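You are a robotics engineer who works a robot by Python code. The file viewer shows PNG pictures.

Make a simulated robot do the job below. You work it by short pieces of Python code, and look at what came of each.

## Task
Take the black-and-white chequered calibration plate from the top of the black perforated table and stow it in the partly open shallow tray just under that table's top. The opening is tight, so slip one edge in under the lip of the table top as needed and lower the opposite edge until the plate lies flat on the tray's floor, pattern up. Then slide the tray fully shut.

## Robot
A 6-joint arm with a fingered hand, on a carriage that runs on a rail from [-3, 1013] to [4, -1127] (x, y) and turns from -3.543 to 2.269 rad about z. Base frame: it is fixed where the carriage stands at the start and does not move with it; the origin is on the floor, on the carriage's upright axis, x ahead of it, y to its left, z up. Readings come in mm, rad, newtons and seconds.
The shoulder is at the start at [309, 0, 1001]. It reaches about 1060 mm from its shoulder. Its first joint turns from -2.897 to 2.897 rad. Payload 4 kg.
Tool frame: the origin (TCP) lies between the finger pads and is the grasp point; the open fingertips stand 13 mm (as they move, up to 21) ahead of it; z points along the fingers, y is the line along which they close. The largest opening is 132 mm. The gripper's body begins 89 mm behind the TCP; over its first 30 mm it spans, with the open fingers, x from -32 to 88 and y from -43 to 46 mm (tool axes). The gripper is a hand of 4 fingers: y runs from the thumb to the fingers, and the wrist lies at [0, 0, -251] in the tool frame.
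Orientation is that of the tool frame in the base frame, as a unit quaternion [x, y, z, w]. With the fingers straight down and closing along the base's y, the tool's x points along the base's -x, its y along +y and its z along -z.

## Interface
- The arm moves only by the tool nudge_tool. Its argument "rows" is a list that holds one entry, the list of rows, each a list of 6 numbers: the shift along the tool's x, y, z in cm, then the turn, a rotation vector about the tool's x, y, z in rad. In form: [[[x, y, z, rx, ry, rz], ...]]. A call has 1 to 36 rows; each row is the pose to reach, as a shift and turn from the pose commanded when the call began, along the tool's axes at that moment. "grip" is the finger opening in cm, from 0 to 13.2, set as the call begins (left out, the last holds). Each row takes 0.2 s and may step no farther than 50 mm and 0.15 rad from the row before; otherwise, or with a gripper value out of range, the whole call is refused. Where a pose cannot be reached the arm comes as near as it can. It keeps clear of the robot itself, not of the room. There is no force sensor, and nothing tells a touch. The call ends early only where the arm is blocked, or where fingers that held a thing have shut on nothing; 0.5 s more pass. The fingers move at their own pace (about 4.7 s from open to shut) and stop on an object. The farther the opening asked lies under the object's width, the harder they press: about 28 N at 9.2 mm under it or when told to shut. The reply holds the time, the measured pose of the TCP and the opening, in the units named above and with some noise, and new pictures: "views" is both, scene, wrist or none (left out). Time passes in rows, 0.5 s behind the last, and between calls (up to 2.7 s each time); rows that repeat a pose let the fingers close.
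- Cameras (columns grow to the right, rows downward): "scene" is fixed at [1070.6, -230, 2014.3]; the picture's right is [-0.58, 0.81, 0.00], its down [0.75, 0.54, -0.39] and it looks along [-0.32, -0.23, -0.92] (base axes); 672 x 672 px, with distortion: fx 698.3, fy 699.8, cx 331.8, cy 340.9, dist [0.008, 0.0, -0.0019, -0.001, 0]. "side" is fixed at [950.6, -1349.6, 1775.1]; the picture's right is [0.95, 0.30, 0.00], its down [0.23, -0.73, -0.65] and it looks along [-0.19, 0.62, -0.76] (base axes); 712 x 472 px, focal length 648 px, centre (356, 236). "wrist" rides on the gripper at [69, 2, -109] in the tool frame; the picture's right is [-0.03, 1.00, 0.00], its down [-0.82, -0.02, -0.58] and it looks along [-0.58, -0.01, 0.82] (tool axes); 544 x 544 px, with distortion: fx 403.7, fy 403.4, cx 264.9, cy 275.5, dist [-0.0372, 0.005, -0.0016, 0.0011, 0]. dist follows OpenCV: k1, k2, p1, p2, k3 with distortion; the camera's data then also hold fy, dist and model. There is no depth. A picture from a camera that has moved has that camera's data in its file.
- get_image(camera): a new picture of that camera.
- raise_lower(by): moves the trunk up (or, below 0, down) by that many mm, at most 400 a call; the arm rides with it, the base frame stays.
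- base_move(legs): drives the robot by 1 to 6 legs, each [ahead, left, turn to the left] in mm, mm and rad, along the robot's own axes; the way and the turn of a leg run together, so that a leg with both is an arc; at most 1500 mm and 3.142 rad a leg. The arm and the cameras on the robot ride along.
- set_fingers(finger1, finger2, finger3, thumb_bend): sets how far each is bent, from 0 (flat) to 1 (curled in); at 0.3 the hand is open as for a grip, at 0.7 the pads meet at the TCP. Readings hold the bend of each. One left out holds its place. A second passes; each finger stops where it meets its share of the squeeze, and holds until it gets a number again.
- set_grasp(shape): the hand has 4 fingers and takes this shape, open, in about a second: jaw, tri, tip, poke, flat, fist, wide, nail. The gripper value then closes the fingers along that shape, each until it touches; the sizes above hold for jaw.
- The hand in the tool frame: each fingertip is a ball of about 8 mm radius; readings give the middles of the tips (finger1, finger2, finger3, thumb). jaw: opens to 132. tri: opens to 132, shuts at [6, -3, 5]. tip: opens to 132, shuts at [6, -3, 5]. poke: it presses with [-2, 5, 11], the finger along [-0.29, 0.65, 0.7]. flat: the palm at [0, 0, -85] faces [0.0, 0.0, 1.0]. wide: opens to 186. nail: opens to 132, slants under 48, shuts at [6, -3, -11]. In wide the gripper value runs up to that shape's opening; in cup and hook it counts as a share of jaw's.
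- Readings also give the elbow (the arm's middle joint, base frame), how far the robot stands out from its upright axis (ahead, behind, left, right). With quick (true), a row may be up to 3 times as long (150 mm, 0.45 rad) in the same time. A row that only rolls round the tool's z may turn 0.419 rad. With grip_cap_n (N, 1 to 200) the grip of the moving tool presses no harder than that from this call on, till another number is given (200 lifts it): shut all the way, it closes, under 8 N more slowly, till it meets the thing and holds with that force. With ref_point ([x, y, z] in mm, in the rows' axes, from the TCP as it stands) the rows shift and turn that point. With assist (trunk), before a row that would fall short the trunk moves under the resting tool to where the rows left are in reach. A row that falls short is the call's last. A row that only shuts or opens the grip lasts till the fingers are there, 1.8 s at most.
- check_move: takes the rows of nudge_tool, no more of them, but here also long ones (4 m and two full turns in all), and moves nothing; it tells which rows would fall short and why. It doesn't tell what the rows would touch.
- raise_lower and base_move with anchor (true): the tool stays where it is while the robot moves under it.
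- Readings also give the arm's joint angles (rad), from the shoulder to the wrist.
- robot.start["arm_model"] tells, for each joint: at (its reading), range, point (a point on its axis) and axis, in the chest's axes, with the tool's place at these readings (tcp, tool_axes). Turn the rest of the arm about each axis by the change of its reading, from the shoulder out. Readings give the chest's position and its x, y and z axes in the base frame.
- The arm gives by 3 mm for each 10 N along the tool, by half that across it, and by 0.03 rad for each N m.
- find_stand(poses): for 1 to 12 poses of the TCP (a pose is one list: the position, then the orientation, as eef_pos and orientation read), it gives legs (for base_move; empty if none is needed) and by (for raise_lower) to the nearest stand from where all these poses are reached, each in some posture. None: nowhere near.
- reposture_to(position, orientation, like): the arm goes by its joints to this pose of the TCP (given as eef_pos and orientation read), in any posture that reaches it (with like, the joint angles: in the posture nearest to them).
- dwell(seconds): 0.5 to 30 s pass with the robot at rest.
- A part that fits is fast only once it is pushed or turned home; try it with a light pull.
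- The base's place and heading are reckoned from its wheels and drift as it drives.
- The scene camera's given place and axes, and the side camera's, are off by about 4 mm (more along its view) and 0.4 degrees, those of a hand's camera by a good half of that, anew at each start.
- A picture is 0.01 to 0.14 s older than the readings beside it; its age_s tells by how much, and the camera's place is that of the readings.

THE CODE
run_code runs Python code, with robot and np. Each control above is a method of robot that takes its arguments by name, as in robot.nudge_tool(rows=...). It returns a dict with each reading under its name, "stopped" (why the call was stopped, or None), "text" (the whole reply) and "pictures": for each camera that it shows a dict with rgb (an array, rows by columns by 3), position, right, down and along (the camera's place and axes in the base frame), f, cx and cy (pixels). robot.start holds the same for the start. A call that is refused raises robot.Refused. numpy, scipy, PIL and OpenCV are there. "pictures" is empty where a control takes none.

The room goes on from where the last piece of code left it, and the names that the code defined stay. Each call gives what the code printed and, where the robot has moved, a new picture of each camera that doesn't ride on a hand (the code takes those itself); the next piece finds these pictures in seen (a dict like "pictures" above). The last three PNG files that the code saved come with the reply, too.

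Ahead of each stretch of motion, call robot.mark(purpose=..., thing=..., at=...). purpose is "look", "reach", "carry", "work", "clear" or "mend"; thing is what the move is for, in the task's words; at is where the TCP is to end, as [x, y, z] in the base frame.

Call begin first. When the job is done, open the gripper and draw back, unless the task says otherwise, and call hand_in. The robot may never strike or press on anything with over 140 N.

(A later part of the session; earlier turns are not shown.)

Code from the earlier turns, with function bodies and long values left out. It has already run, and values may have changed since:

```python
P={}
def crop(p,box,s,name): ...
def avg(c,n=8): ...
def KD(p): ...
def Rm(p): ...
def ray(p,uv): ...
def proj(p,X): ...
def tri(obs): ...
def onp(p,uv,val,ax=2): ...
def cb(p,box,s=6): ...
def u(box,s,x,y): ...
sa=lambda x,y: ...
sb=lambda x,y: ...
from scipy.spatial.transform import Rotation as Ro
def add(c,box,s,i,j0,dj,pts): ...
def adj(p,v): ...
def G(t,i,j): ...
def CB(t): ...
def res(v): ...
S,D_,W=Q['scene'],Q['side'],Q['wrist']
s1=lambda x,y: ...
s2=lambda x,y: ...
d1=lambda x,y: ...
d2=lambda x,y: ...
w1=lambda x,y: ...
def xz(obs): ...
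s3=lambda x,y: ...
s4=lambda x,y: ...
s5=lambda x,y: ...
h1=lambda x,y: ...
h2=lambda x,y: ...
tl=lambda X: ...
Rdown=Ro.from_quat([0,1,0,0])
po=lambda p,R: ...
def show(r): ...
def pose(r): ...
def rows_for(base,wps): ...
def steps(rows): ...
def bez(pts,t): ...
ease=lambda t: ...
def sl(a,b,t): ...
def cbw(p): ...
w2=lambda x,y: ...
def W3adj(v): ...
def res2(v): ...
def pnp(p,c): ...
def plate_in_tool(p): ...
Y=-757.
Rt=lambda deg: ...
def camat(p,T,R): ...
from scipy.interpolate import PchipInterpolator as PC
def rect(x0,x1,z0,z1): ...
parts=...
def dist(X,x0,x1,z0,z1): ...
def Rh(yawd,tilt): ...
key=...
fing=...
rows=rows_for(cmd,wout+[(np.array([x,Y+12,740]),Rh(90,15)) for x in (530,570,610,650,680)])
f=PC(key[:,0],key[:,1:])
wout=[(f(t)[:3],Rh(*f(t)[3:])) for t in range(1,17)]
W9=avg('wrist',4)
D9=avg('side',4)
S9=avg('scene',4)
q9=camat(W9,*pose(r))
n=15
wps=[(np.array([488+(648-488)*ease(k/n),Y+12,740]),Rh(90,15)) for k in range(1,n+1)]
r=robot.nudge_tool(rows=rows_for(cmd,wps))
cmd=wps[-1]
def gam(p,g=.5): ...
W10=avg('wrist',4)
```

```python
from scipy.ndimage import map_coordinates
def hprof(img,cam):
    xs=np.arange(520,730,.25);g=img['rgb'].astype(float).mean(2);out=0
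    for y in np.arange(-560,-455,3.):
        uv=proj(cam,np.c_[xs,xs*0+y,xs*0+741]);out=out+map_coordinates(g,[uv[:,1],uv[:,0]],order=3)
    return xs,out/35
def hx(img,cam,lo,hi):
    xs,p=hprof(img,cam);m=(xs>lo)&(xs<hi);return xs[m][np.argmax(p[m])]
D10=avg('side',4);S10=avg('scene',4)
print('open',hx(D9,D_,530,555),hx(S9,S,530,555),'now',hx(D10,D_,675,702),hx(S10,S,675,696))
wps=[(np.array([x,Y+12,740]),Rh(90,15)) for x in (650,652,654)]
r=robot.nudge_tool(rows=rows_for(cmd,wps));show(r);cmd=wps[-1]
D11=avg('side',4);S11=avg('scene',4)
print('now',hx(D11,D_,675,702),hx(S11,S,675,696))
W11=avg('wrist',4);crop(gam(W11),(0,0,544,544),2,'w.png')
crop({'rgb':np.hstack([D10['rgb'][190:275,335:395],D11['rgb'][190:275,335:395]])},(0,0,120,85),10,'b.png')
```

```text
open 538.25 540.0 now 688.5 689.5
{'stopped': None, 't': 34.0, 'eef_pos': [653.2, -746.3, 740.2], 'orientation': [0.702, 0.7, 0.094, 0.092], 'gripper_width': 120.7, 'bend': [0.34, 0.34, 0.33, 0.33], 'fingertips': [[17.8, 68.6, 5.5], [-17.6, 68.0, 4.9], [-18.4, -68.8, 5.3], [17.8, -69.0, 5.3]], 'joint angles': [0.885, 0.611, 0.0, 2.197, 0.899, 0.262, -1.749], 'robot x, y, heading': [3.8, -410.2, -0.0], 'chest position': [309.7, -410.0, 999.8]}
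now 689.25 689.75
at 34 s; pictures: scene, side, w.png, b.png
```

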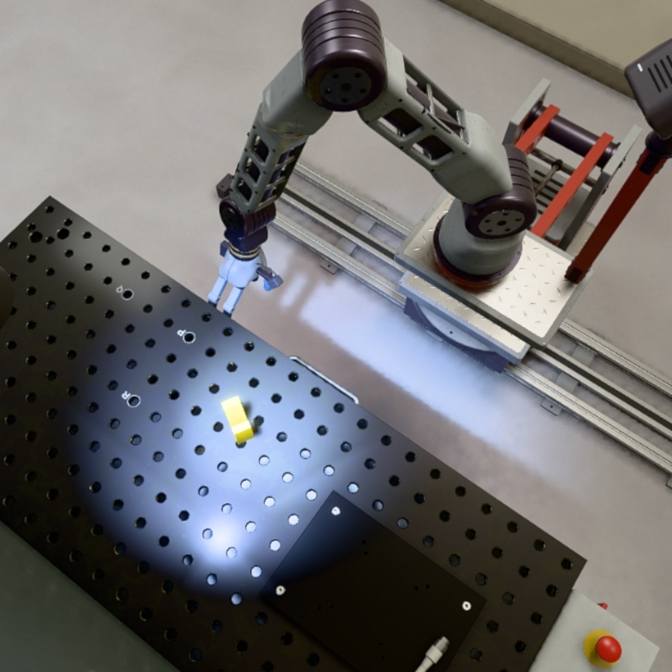

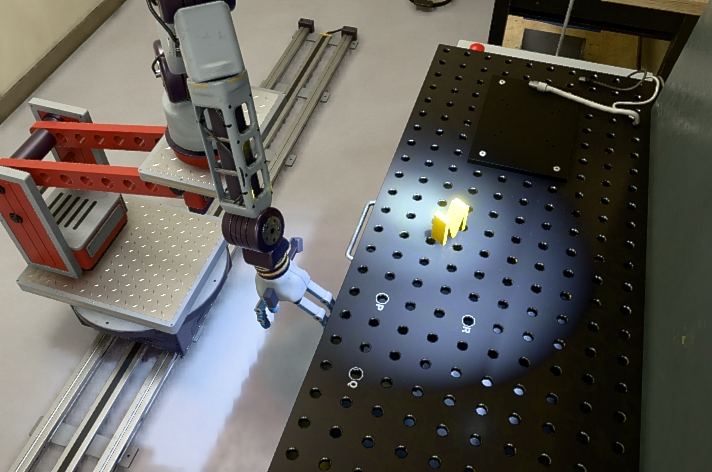

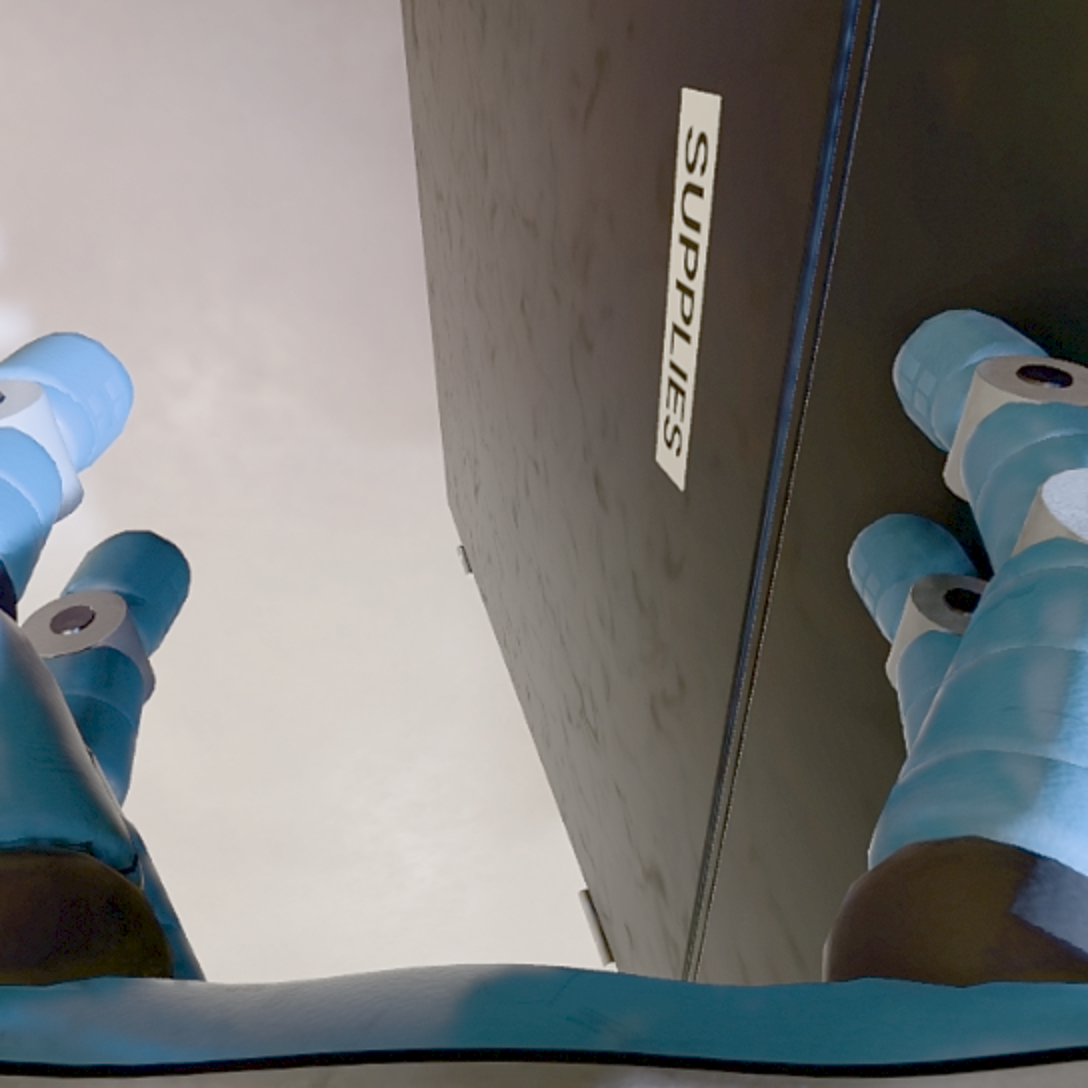

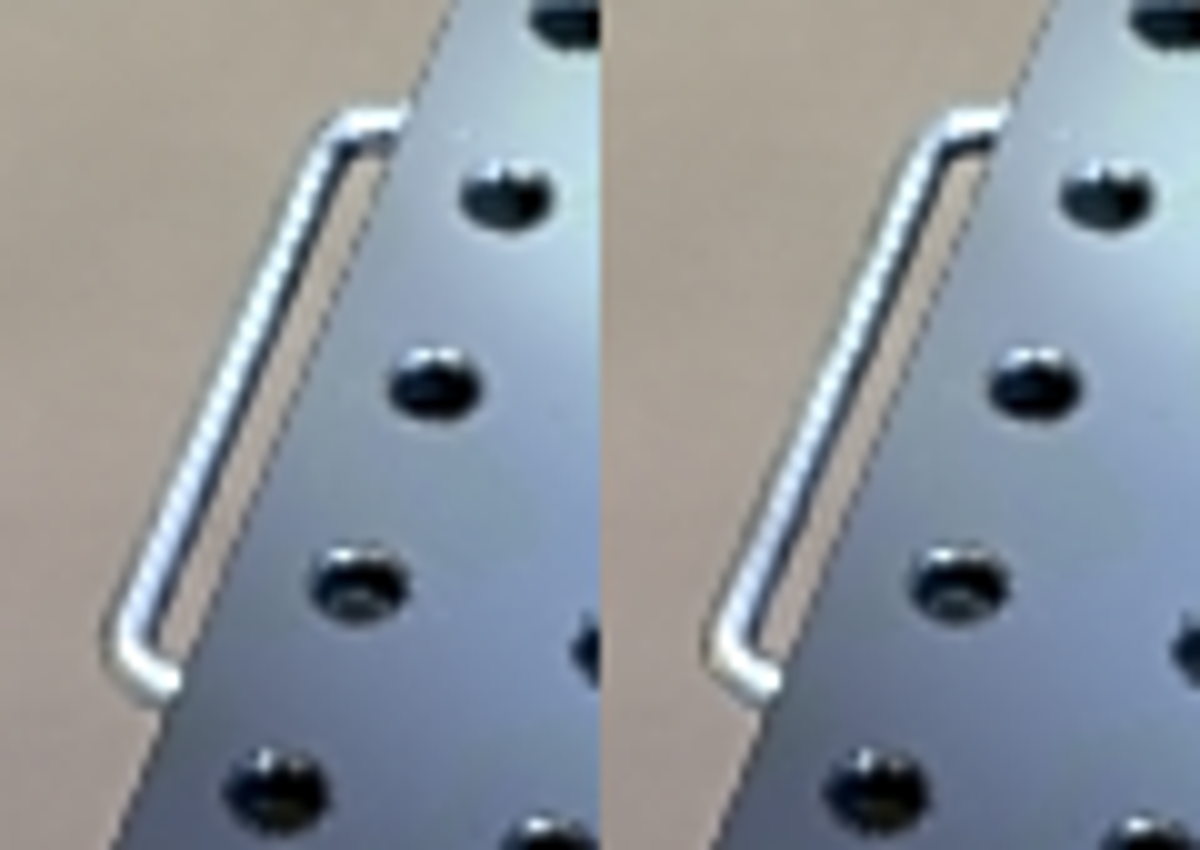

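```python
wps=[(np.array([x,Y+12,740]),Rh(90,15)) for x in (656.5,659)]
r=robot.nudge_tool(rows=rows_for(cmd,wps));show(r);cmd=wps[-1]
D12=avg('side',4);S12=avg('scene',4)
print('now',hx(D12,D_,675,702),hx(S12,S,675,696))
W12=avg('wrist',4);crop(gam(W12),(0,0,544,544),2,'w.png')
```

```text
{'stopped': None, 't': 34.9, 'eef_pos': [656.2, -745.7, 740.8], 'orientation': [0.701, 0.7, 0.095, 0.095], 'gripper_width': 119.7, 'bend': [0.36, 0.36, 0.33, 0.34], 'fingertips': [[19.3, 64.6, 6.9], [-17.9, 64.1, 7.5], [-18.4, -68.8, 5.3], [17.8, -69.0, 5.3]], 'joint angles': [0.88, 0.611, 0.0, 2.192, 0.906, 0.264, -1.749], 'robot x, y, heading': [3.8, -410.2, -0.0], 'chest position': [309.5, -410.1, 999.9]}
now 690.0 690.5
at 35 s; pictures: scene, side, w.png
```

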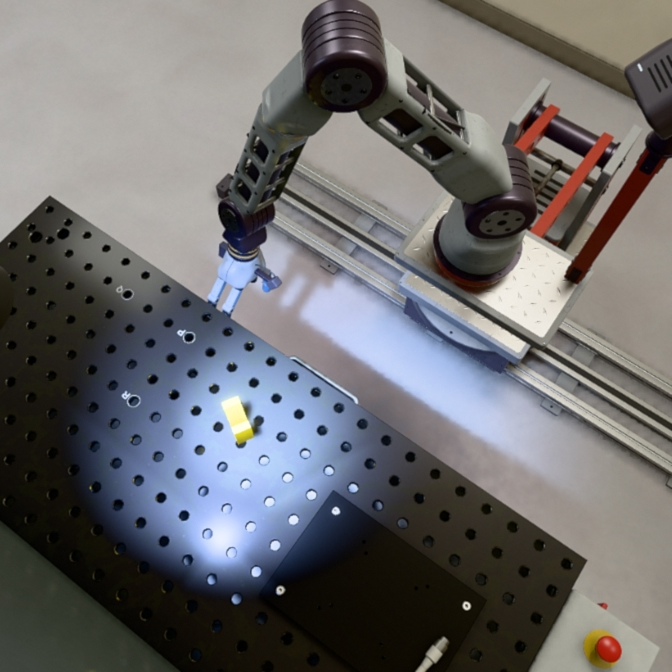

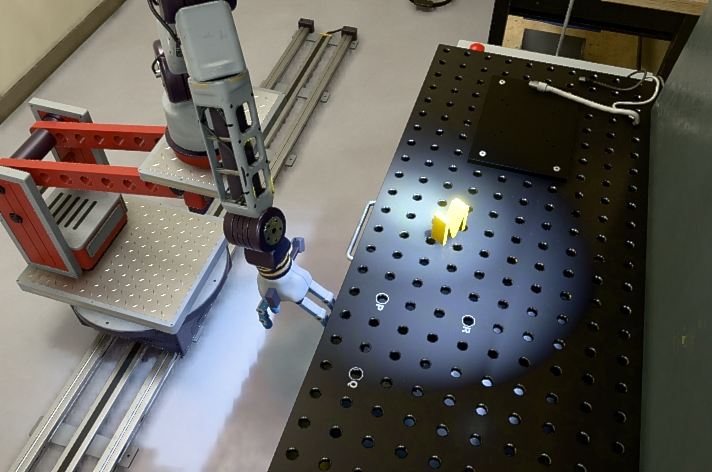

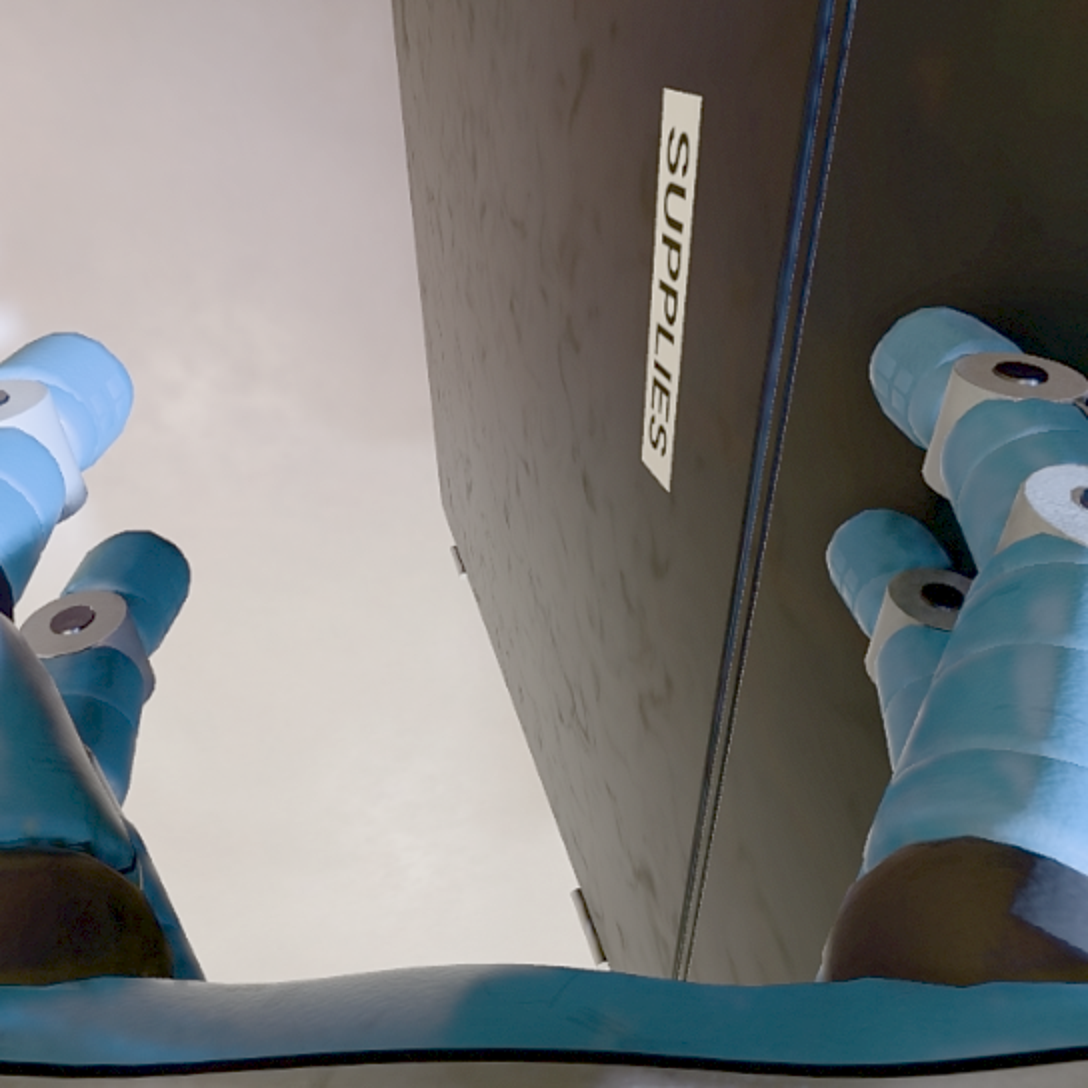

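```python
n=9;end=np.array([545,Y+12,830.])
wps=[(bez([cmd[0],cmd[0]+[-70,0,0],end],ease(k/n)),Rh(90,15)) for k in range(1,n+1)]
rows=rows_for(cmd,wps);t=robot.check_move(rows=rows)['text'];print(t)
if t.startswith('every'):
    robot.mark(purpose='clear',thing='shallow tray',at=list(map(float,end)))
    r=robot.nudge_tool(rows=rows);show(r);cmd=wps[-1]
D13=avg('side',6);S13=avg('scene',6)
print('now',hx(D13,D_,675,702),hx(S13,S,675,696))
W13=avg('wrist',4);crop(gam(W13),(0,0,544,544),2,'w.png');crop(gam(S13,.7),(90,260,290,460),5,'a.png')
```

```text
every row is in reach
fingertips at the last pose, as now bent (base frame): [[608.0, -727.0, 840.0], [608.0, -763.0, 840.0], [479.0, -763.0, 807.0], [479.0, -727.0, 807.0]]
{'stopped': None, 't': 37.2, 'eef_pos': [545.1, -745.2, 830.2], 'orientation': [0.701, 0.701, 0.095, 0.092], 'gripper_width': 121.6, 'bend': [0.33, 0.33, 0.33, 0.33], 'fingertips': [[18.3, 68.3, 4.8], [-18.2, 68.9, 5.0], [-18.4, -68.8, 5.3], [17.8, -69.0, 5.3]], 'joint angles': [1.107, 0.323, 0.0, 2.351, 0.611, 0.419, -1.662], 'robot x, y, heading': [3.8, -410.2, -0.0], 'chest position': [309.7, -410.0, 999.8]}
now 689.75 690.5
at 37 s; pictures: scene, side, w.png, a.png
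```

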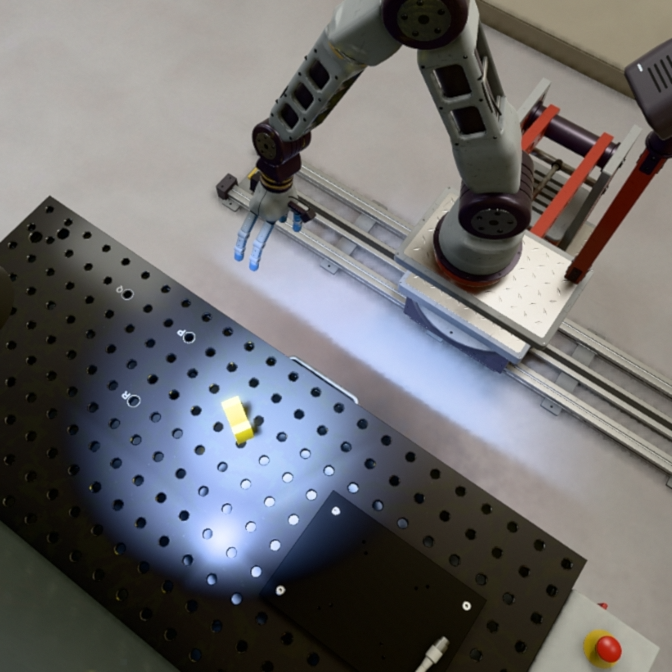

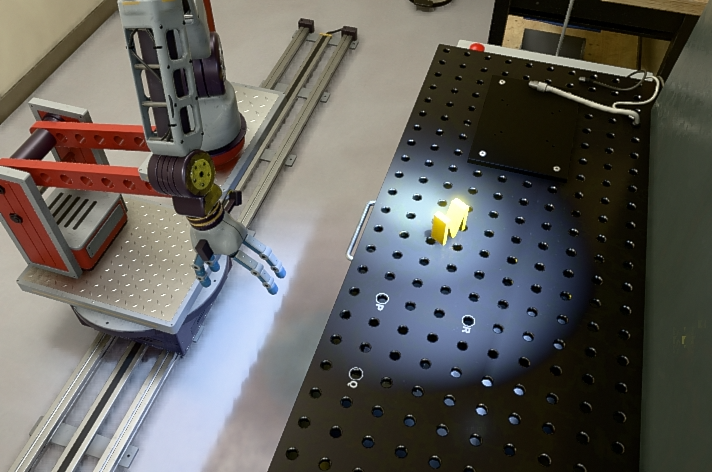

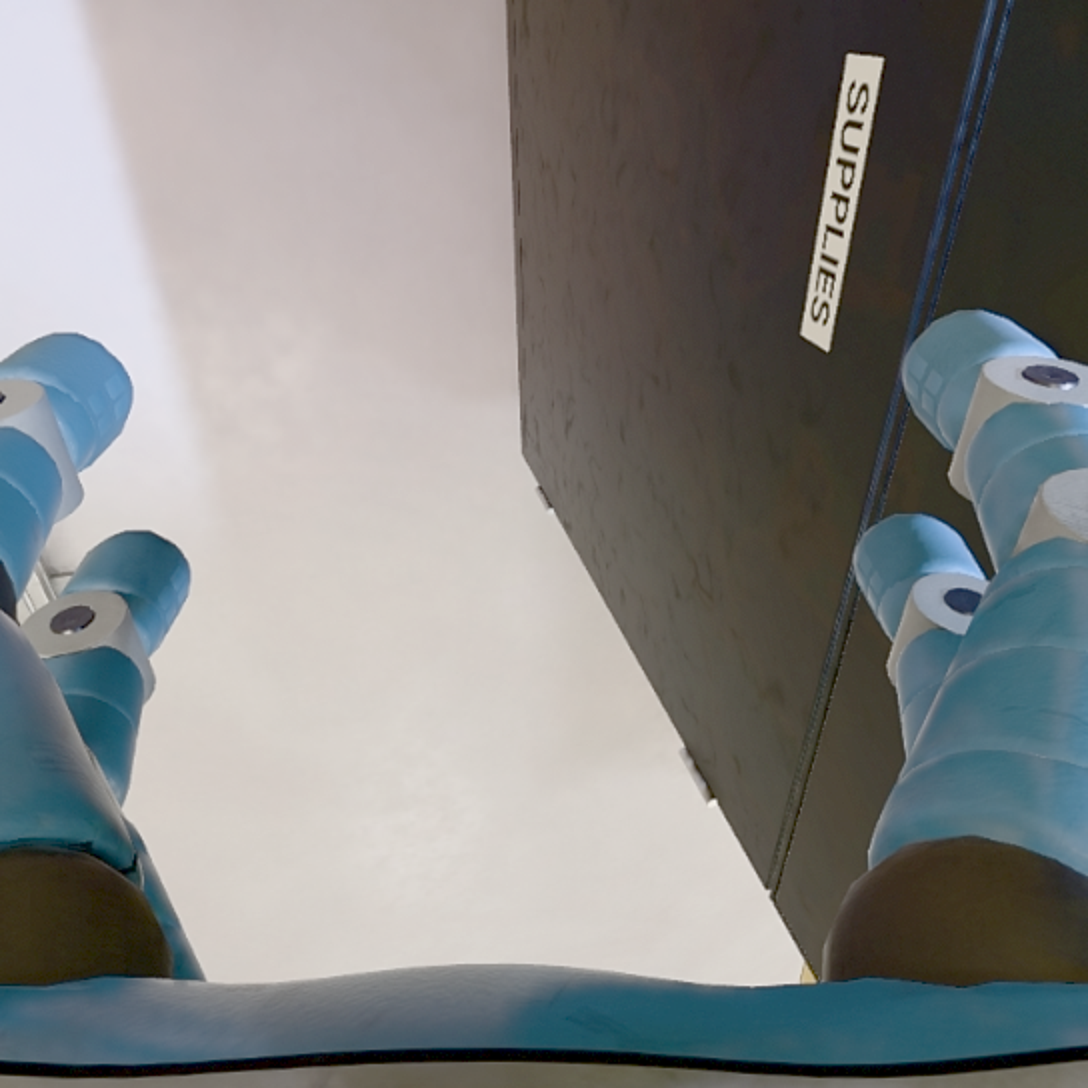

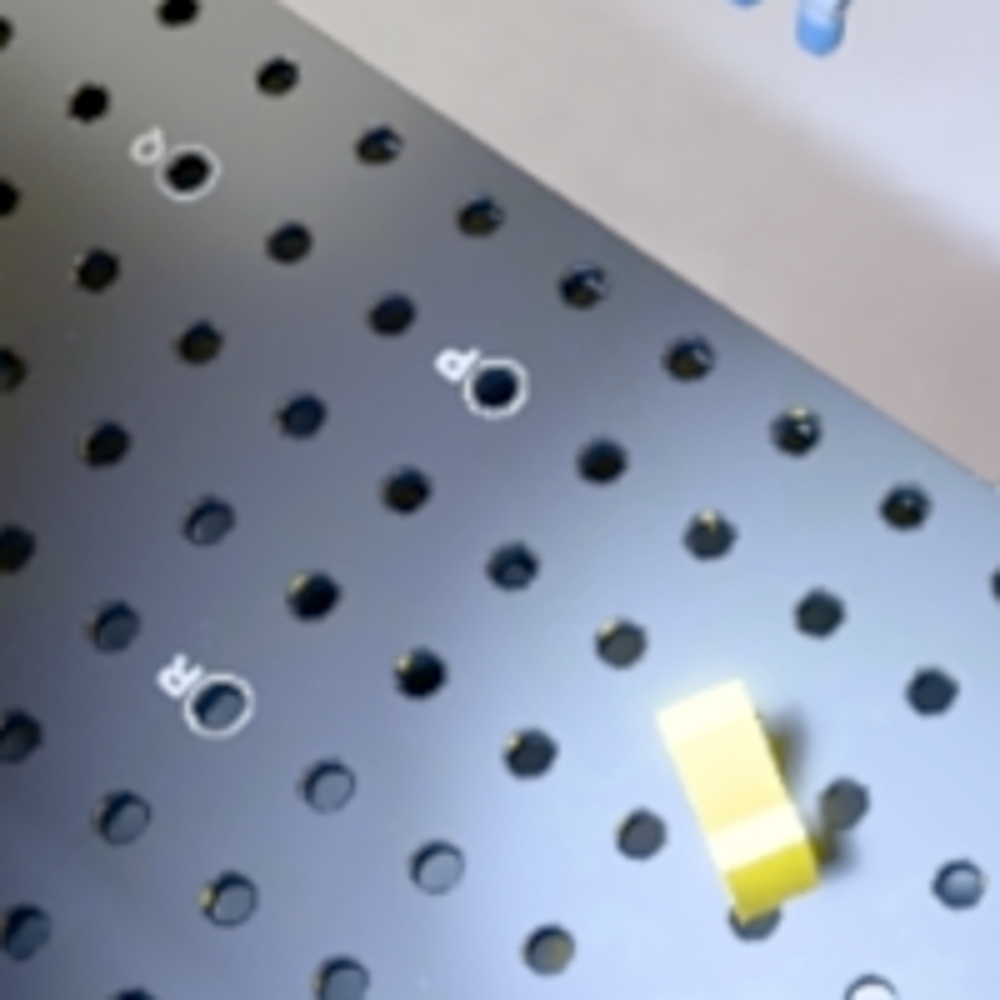

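```python
q13=camat(W13,*pose(r));q10=camat(W10,np.array([647.8,-745.9,739.5]),Ro.from_quat([.7,.702,.092,.092]))
for a,b in [((704,84),(847,53)),((744,93),(885,56)),((700,488),(829,352)),((671,456),(800,333))]: print('door label',tri([(q10,w2(*a)),(q13,w2(*b))]))
print('door top',xz([(q10,w2(853,100)),(q13,w2(962,100))]),'tray bottom edge',onp(q13,w2(987,100),703))
print('silhouette door',onp(q13,w2(750,857),-1148,1),'tray',onp(q13,w2(795,943),-1148,1))
crop(gam(W13,.45),(330,370,440,495),9,'w.png')
```

```text
door label (array([ 727. , -698.2,  626.9]), [0.2, 0.2])
door label (array([ 724.2, -697.7,  654.1]), [0.3, 0.3])
door label (array([ 727.7, -808.3,  647.8]), [0.3, 0.3])
door label (array([ 726.5, -807.4,  626.5]), [0.2, 0.2])
door top (array([724.4, 696.7]), array([-0., -0.])) tray bottom edge [ 728.3 -706.8  703. ]
silhouette door [  729.5 -1148.    666.1] tray [  727.4 -1148.    727.4]
at 37 s; pictures: w.png
```

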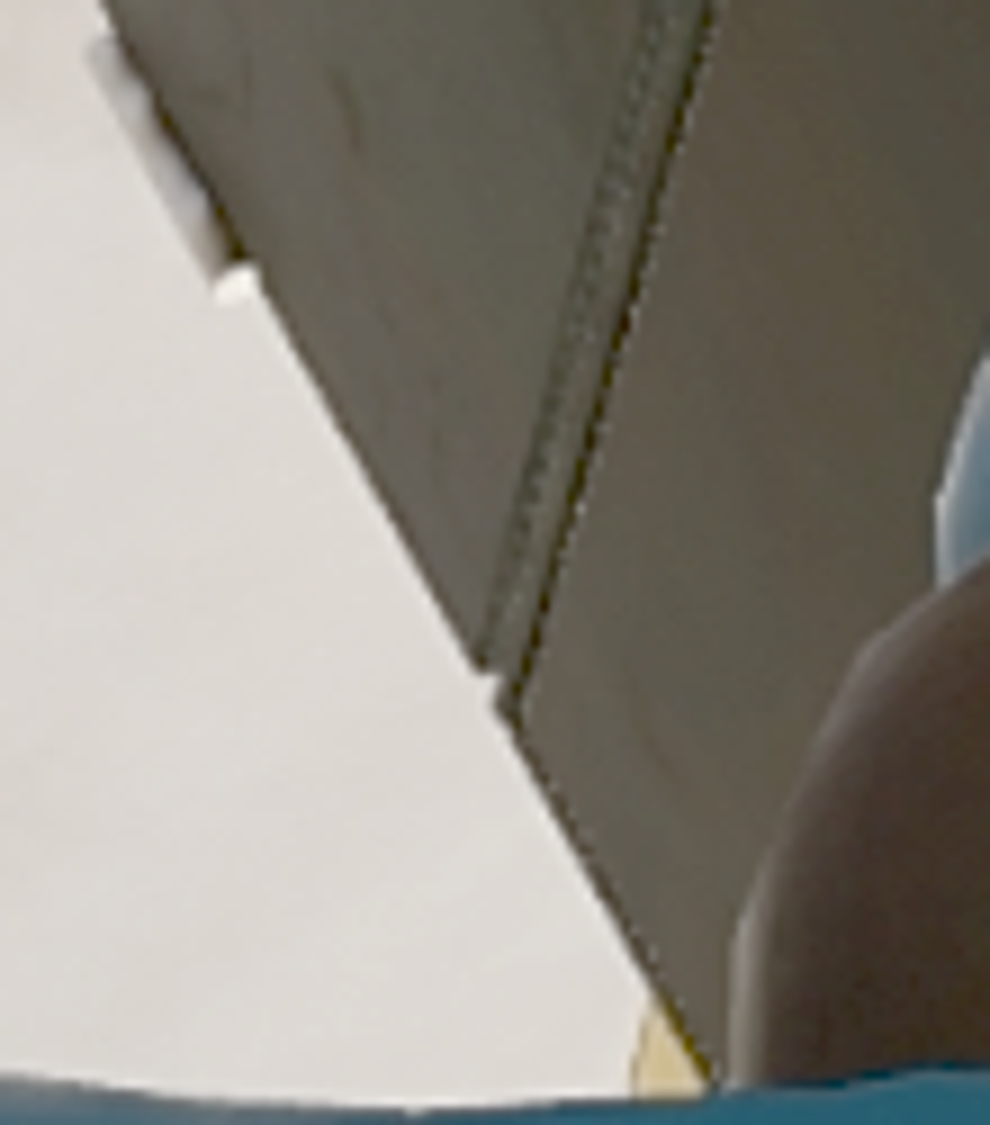

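Request:
hand_in()

```text
Handed in.
```

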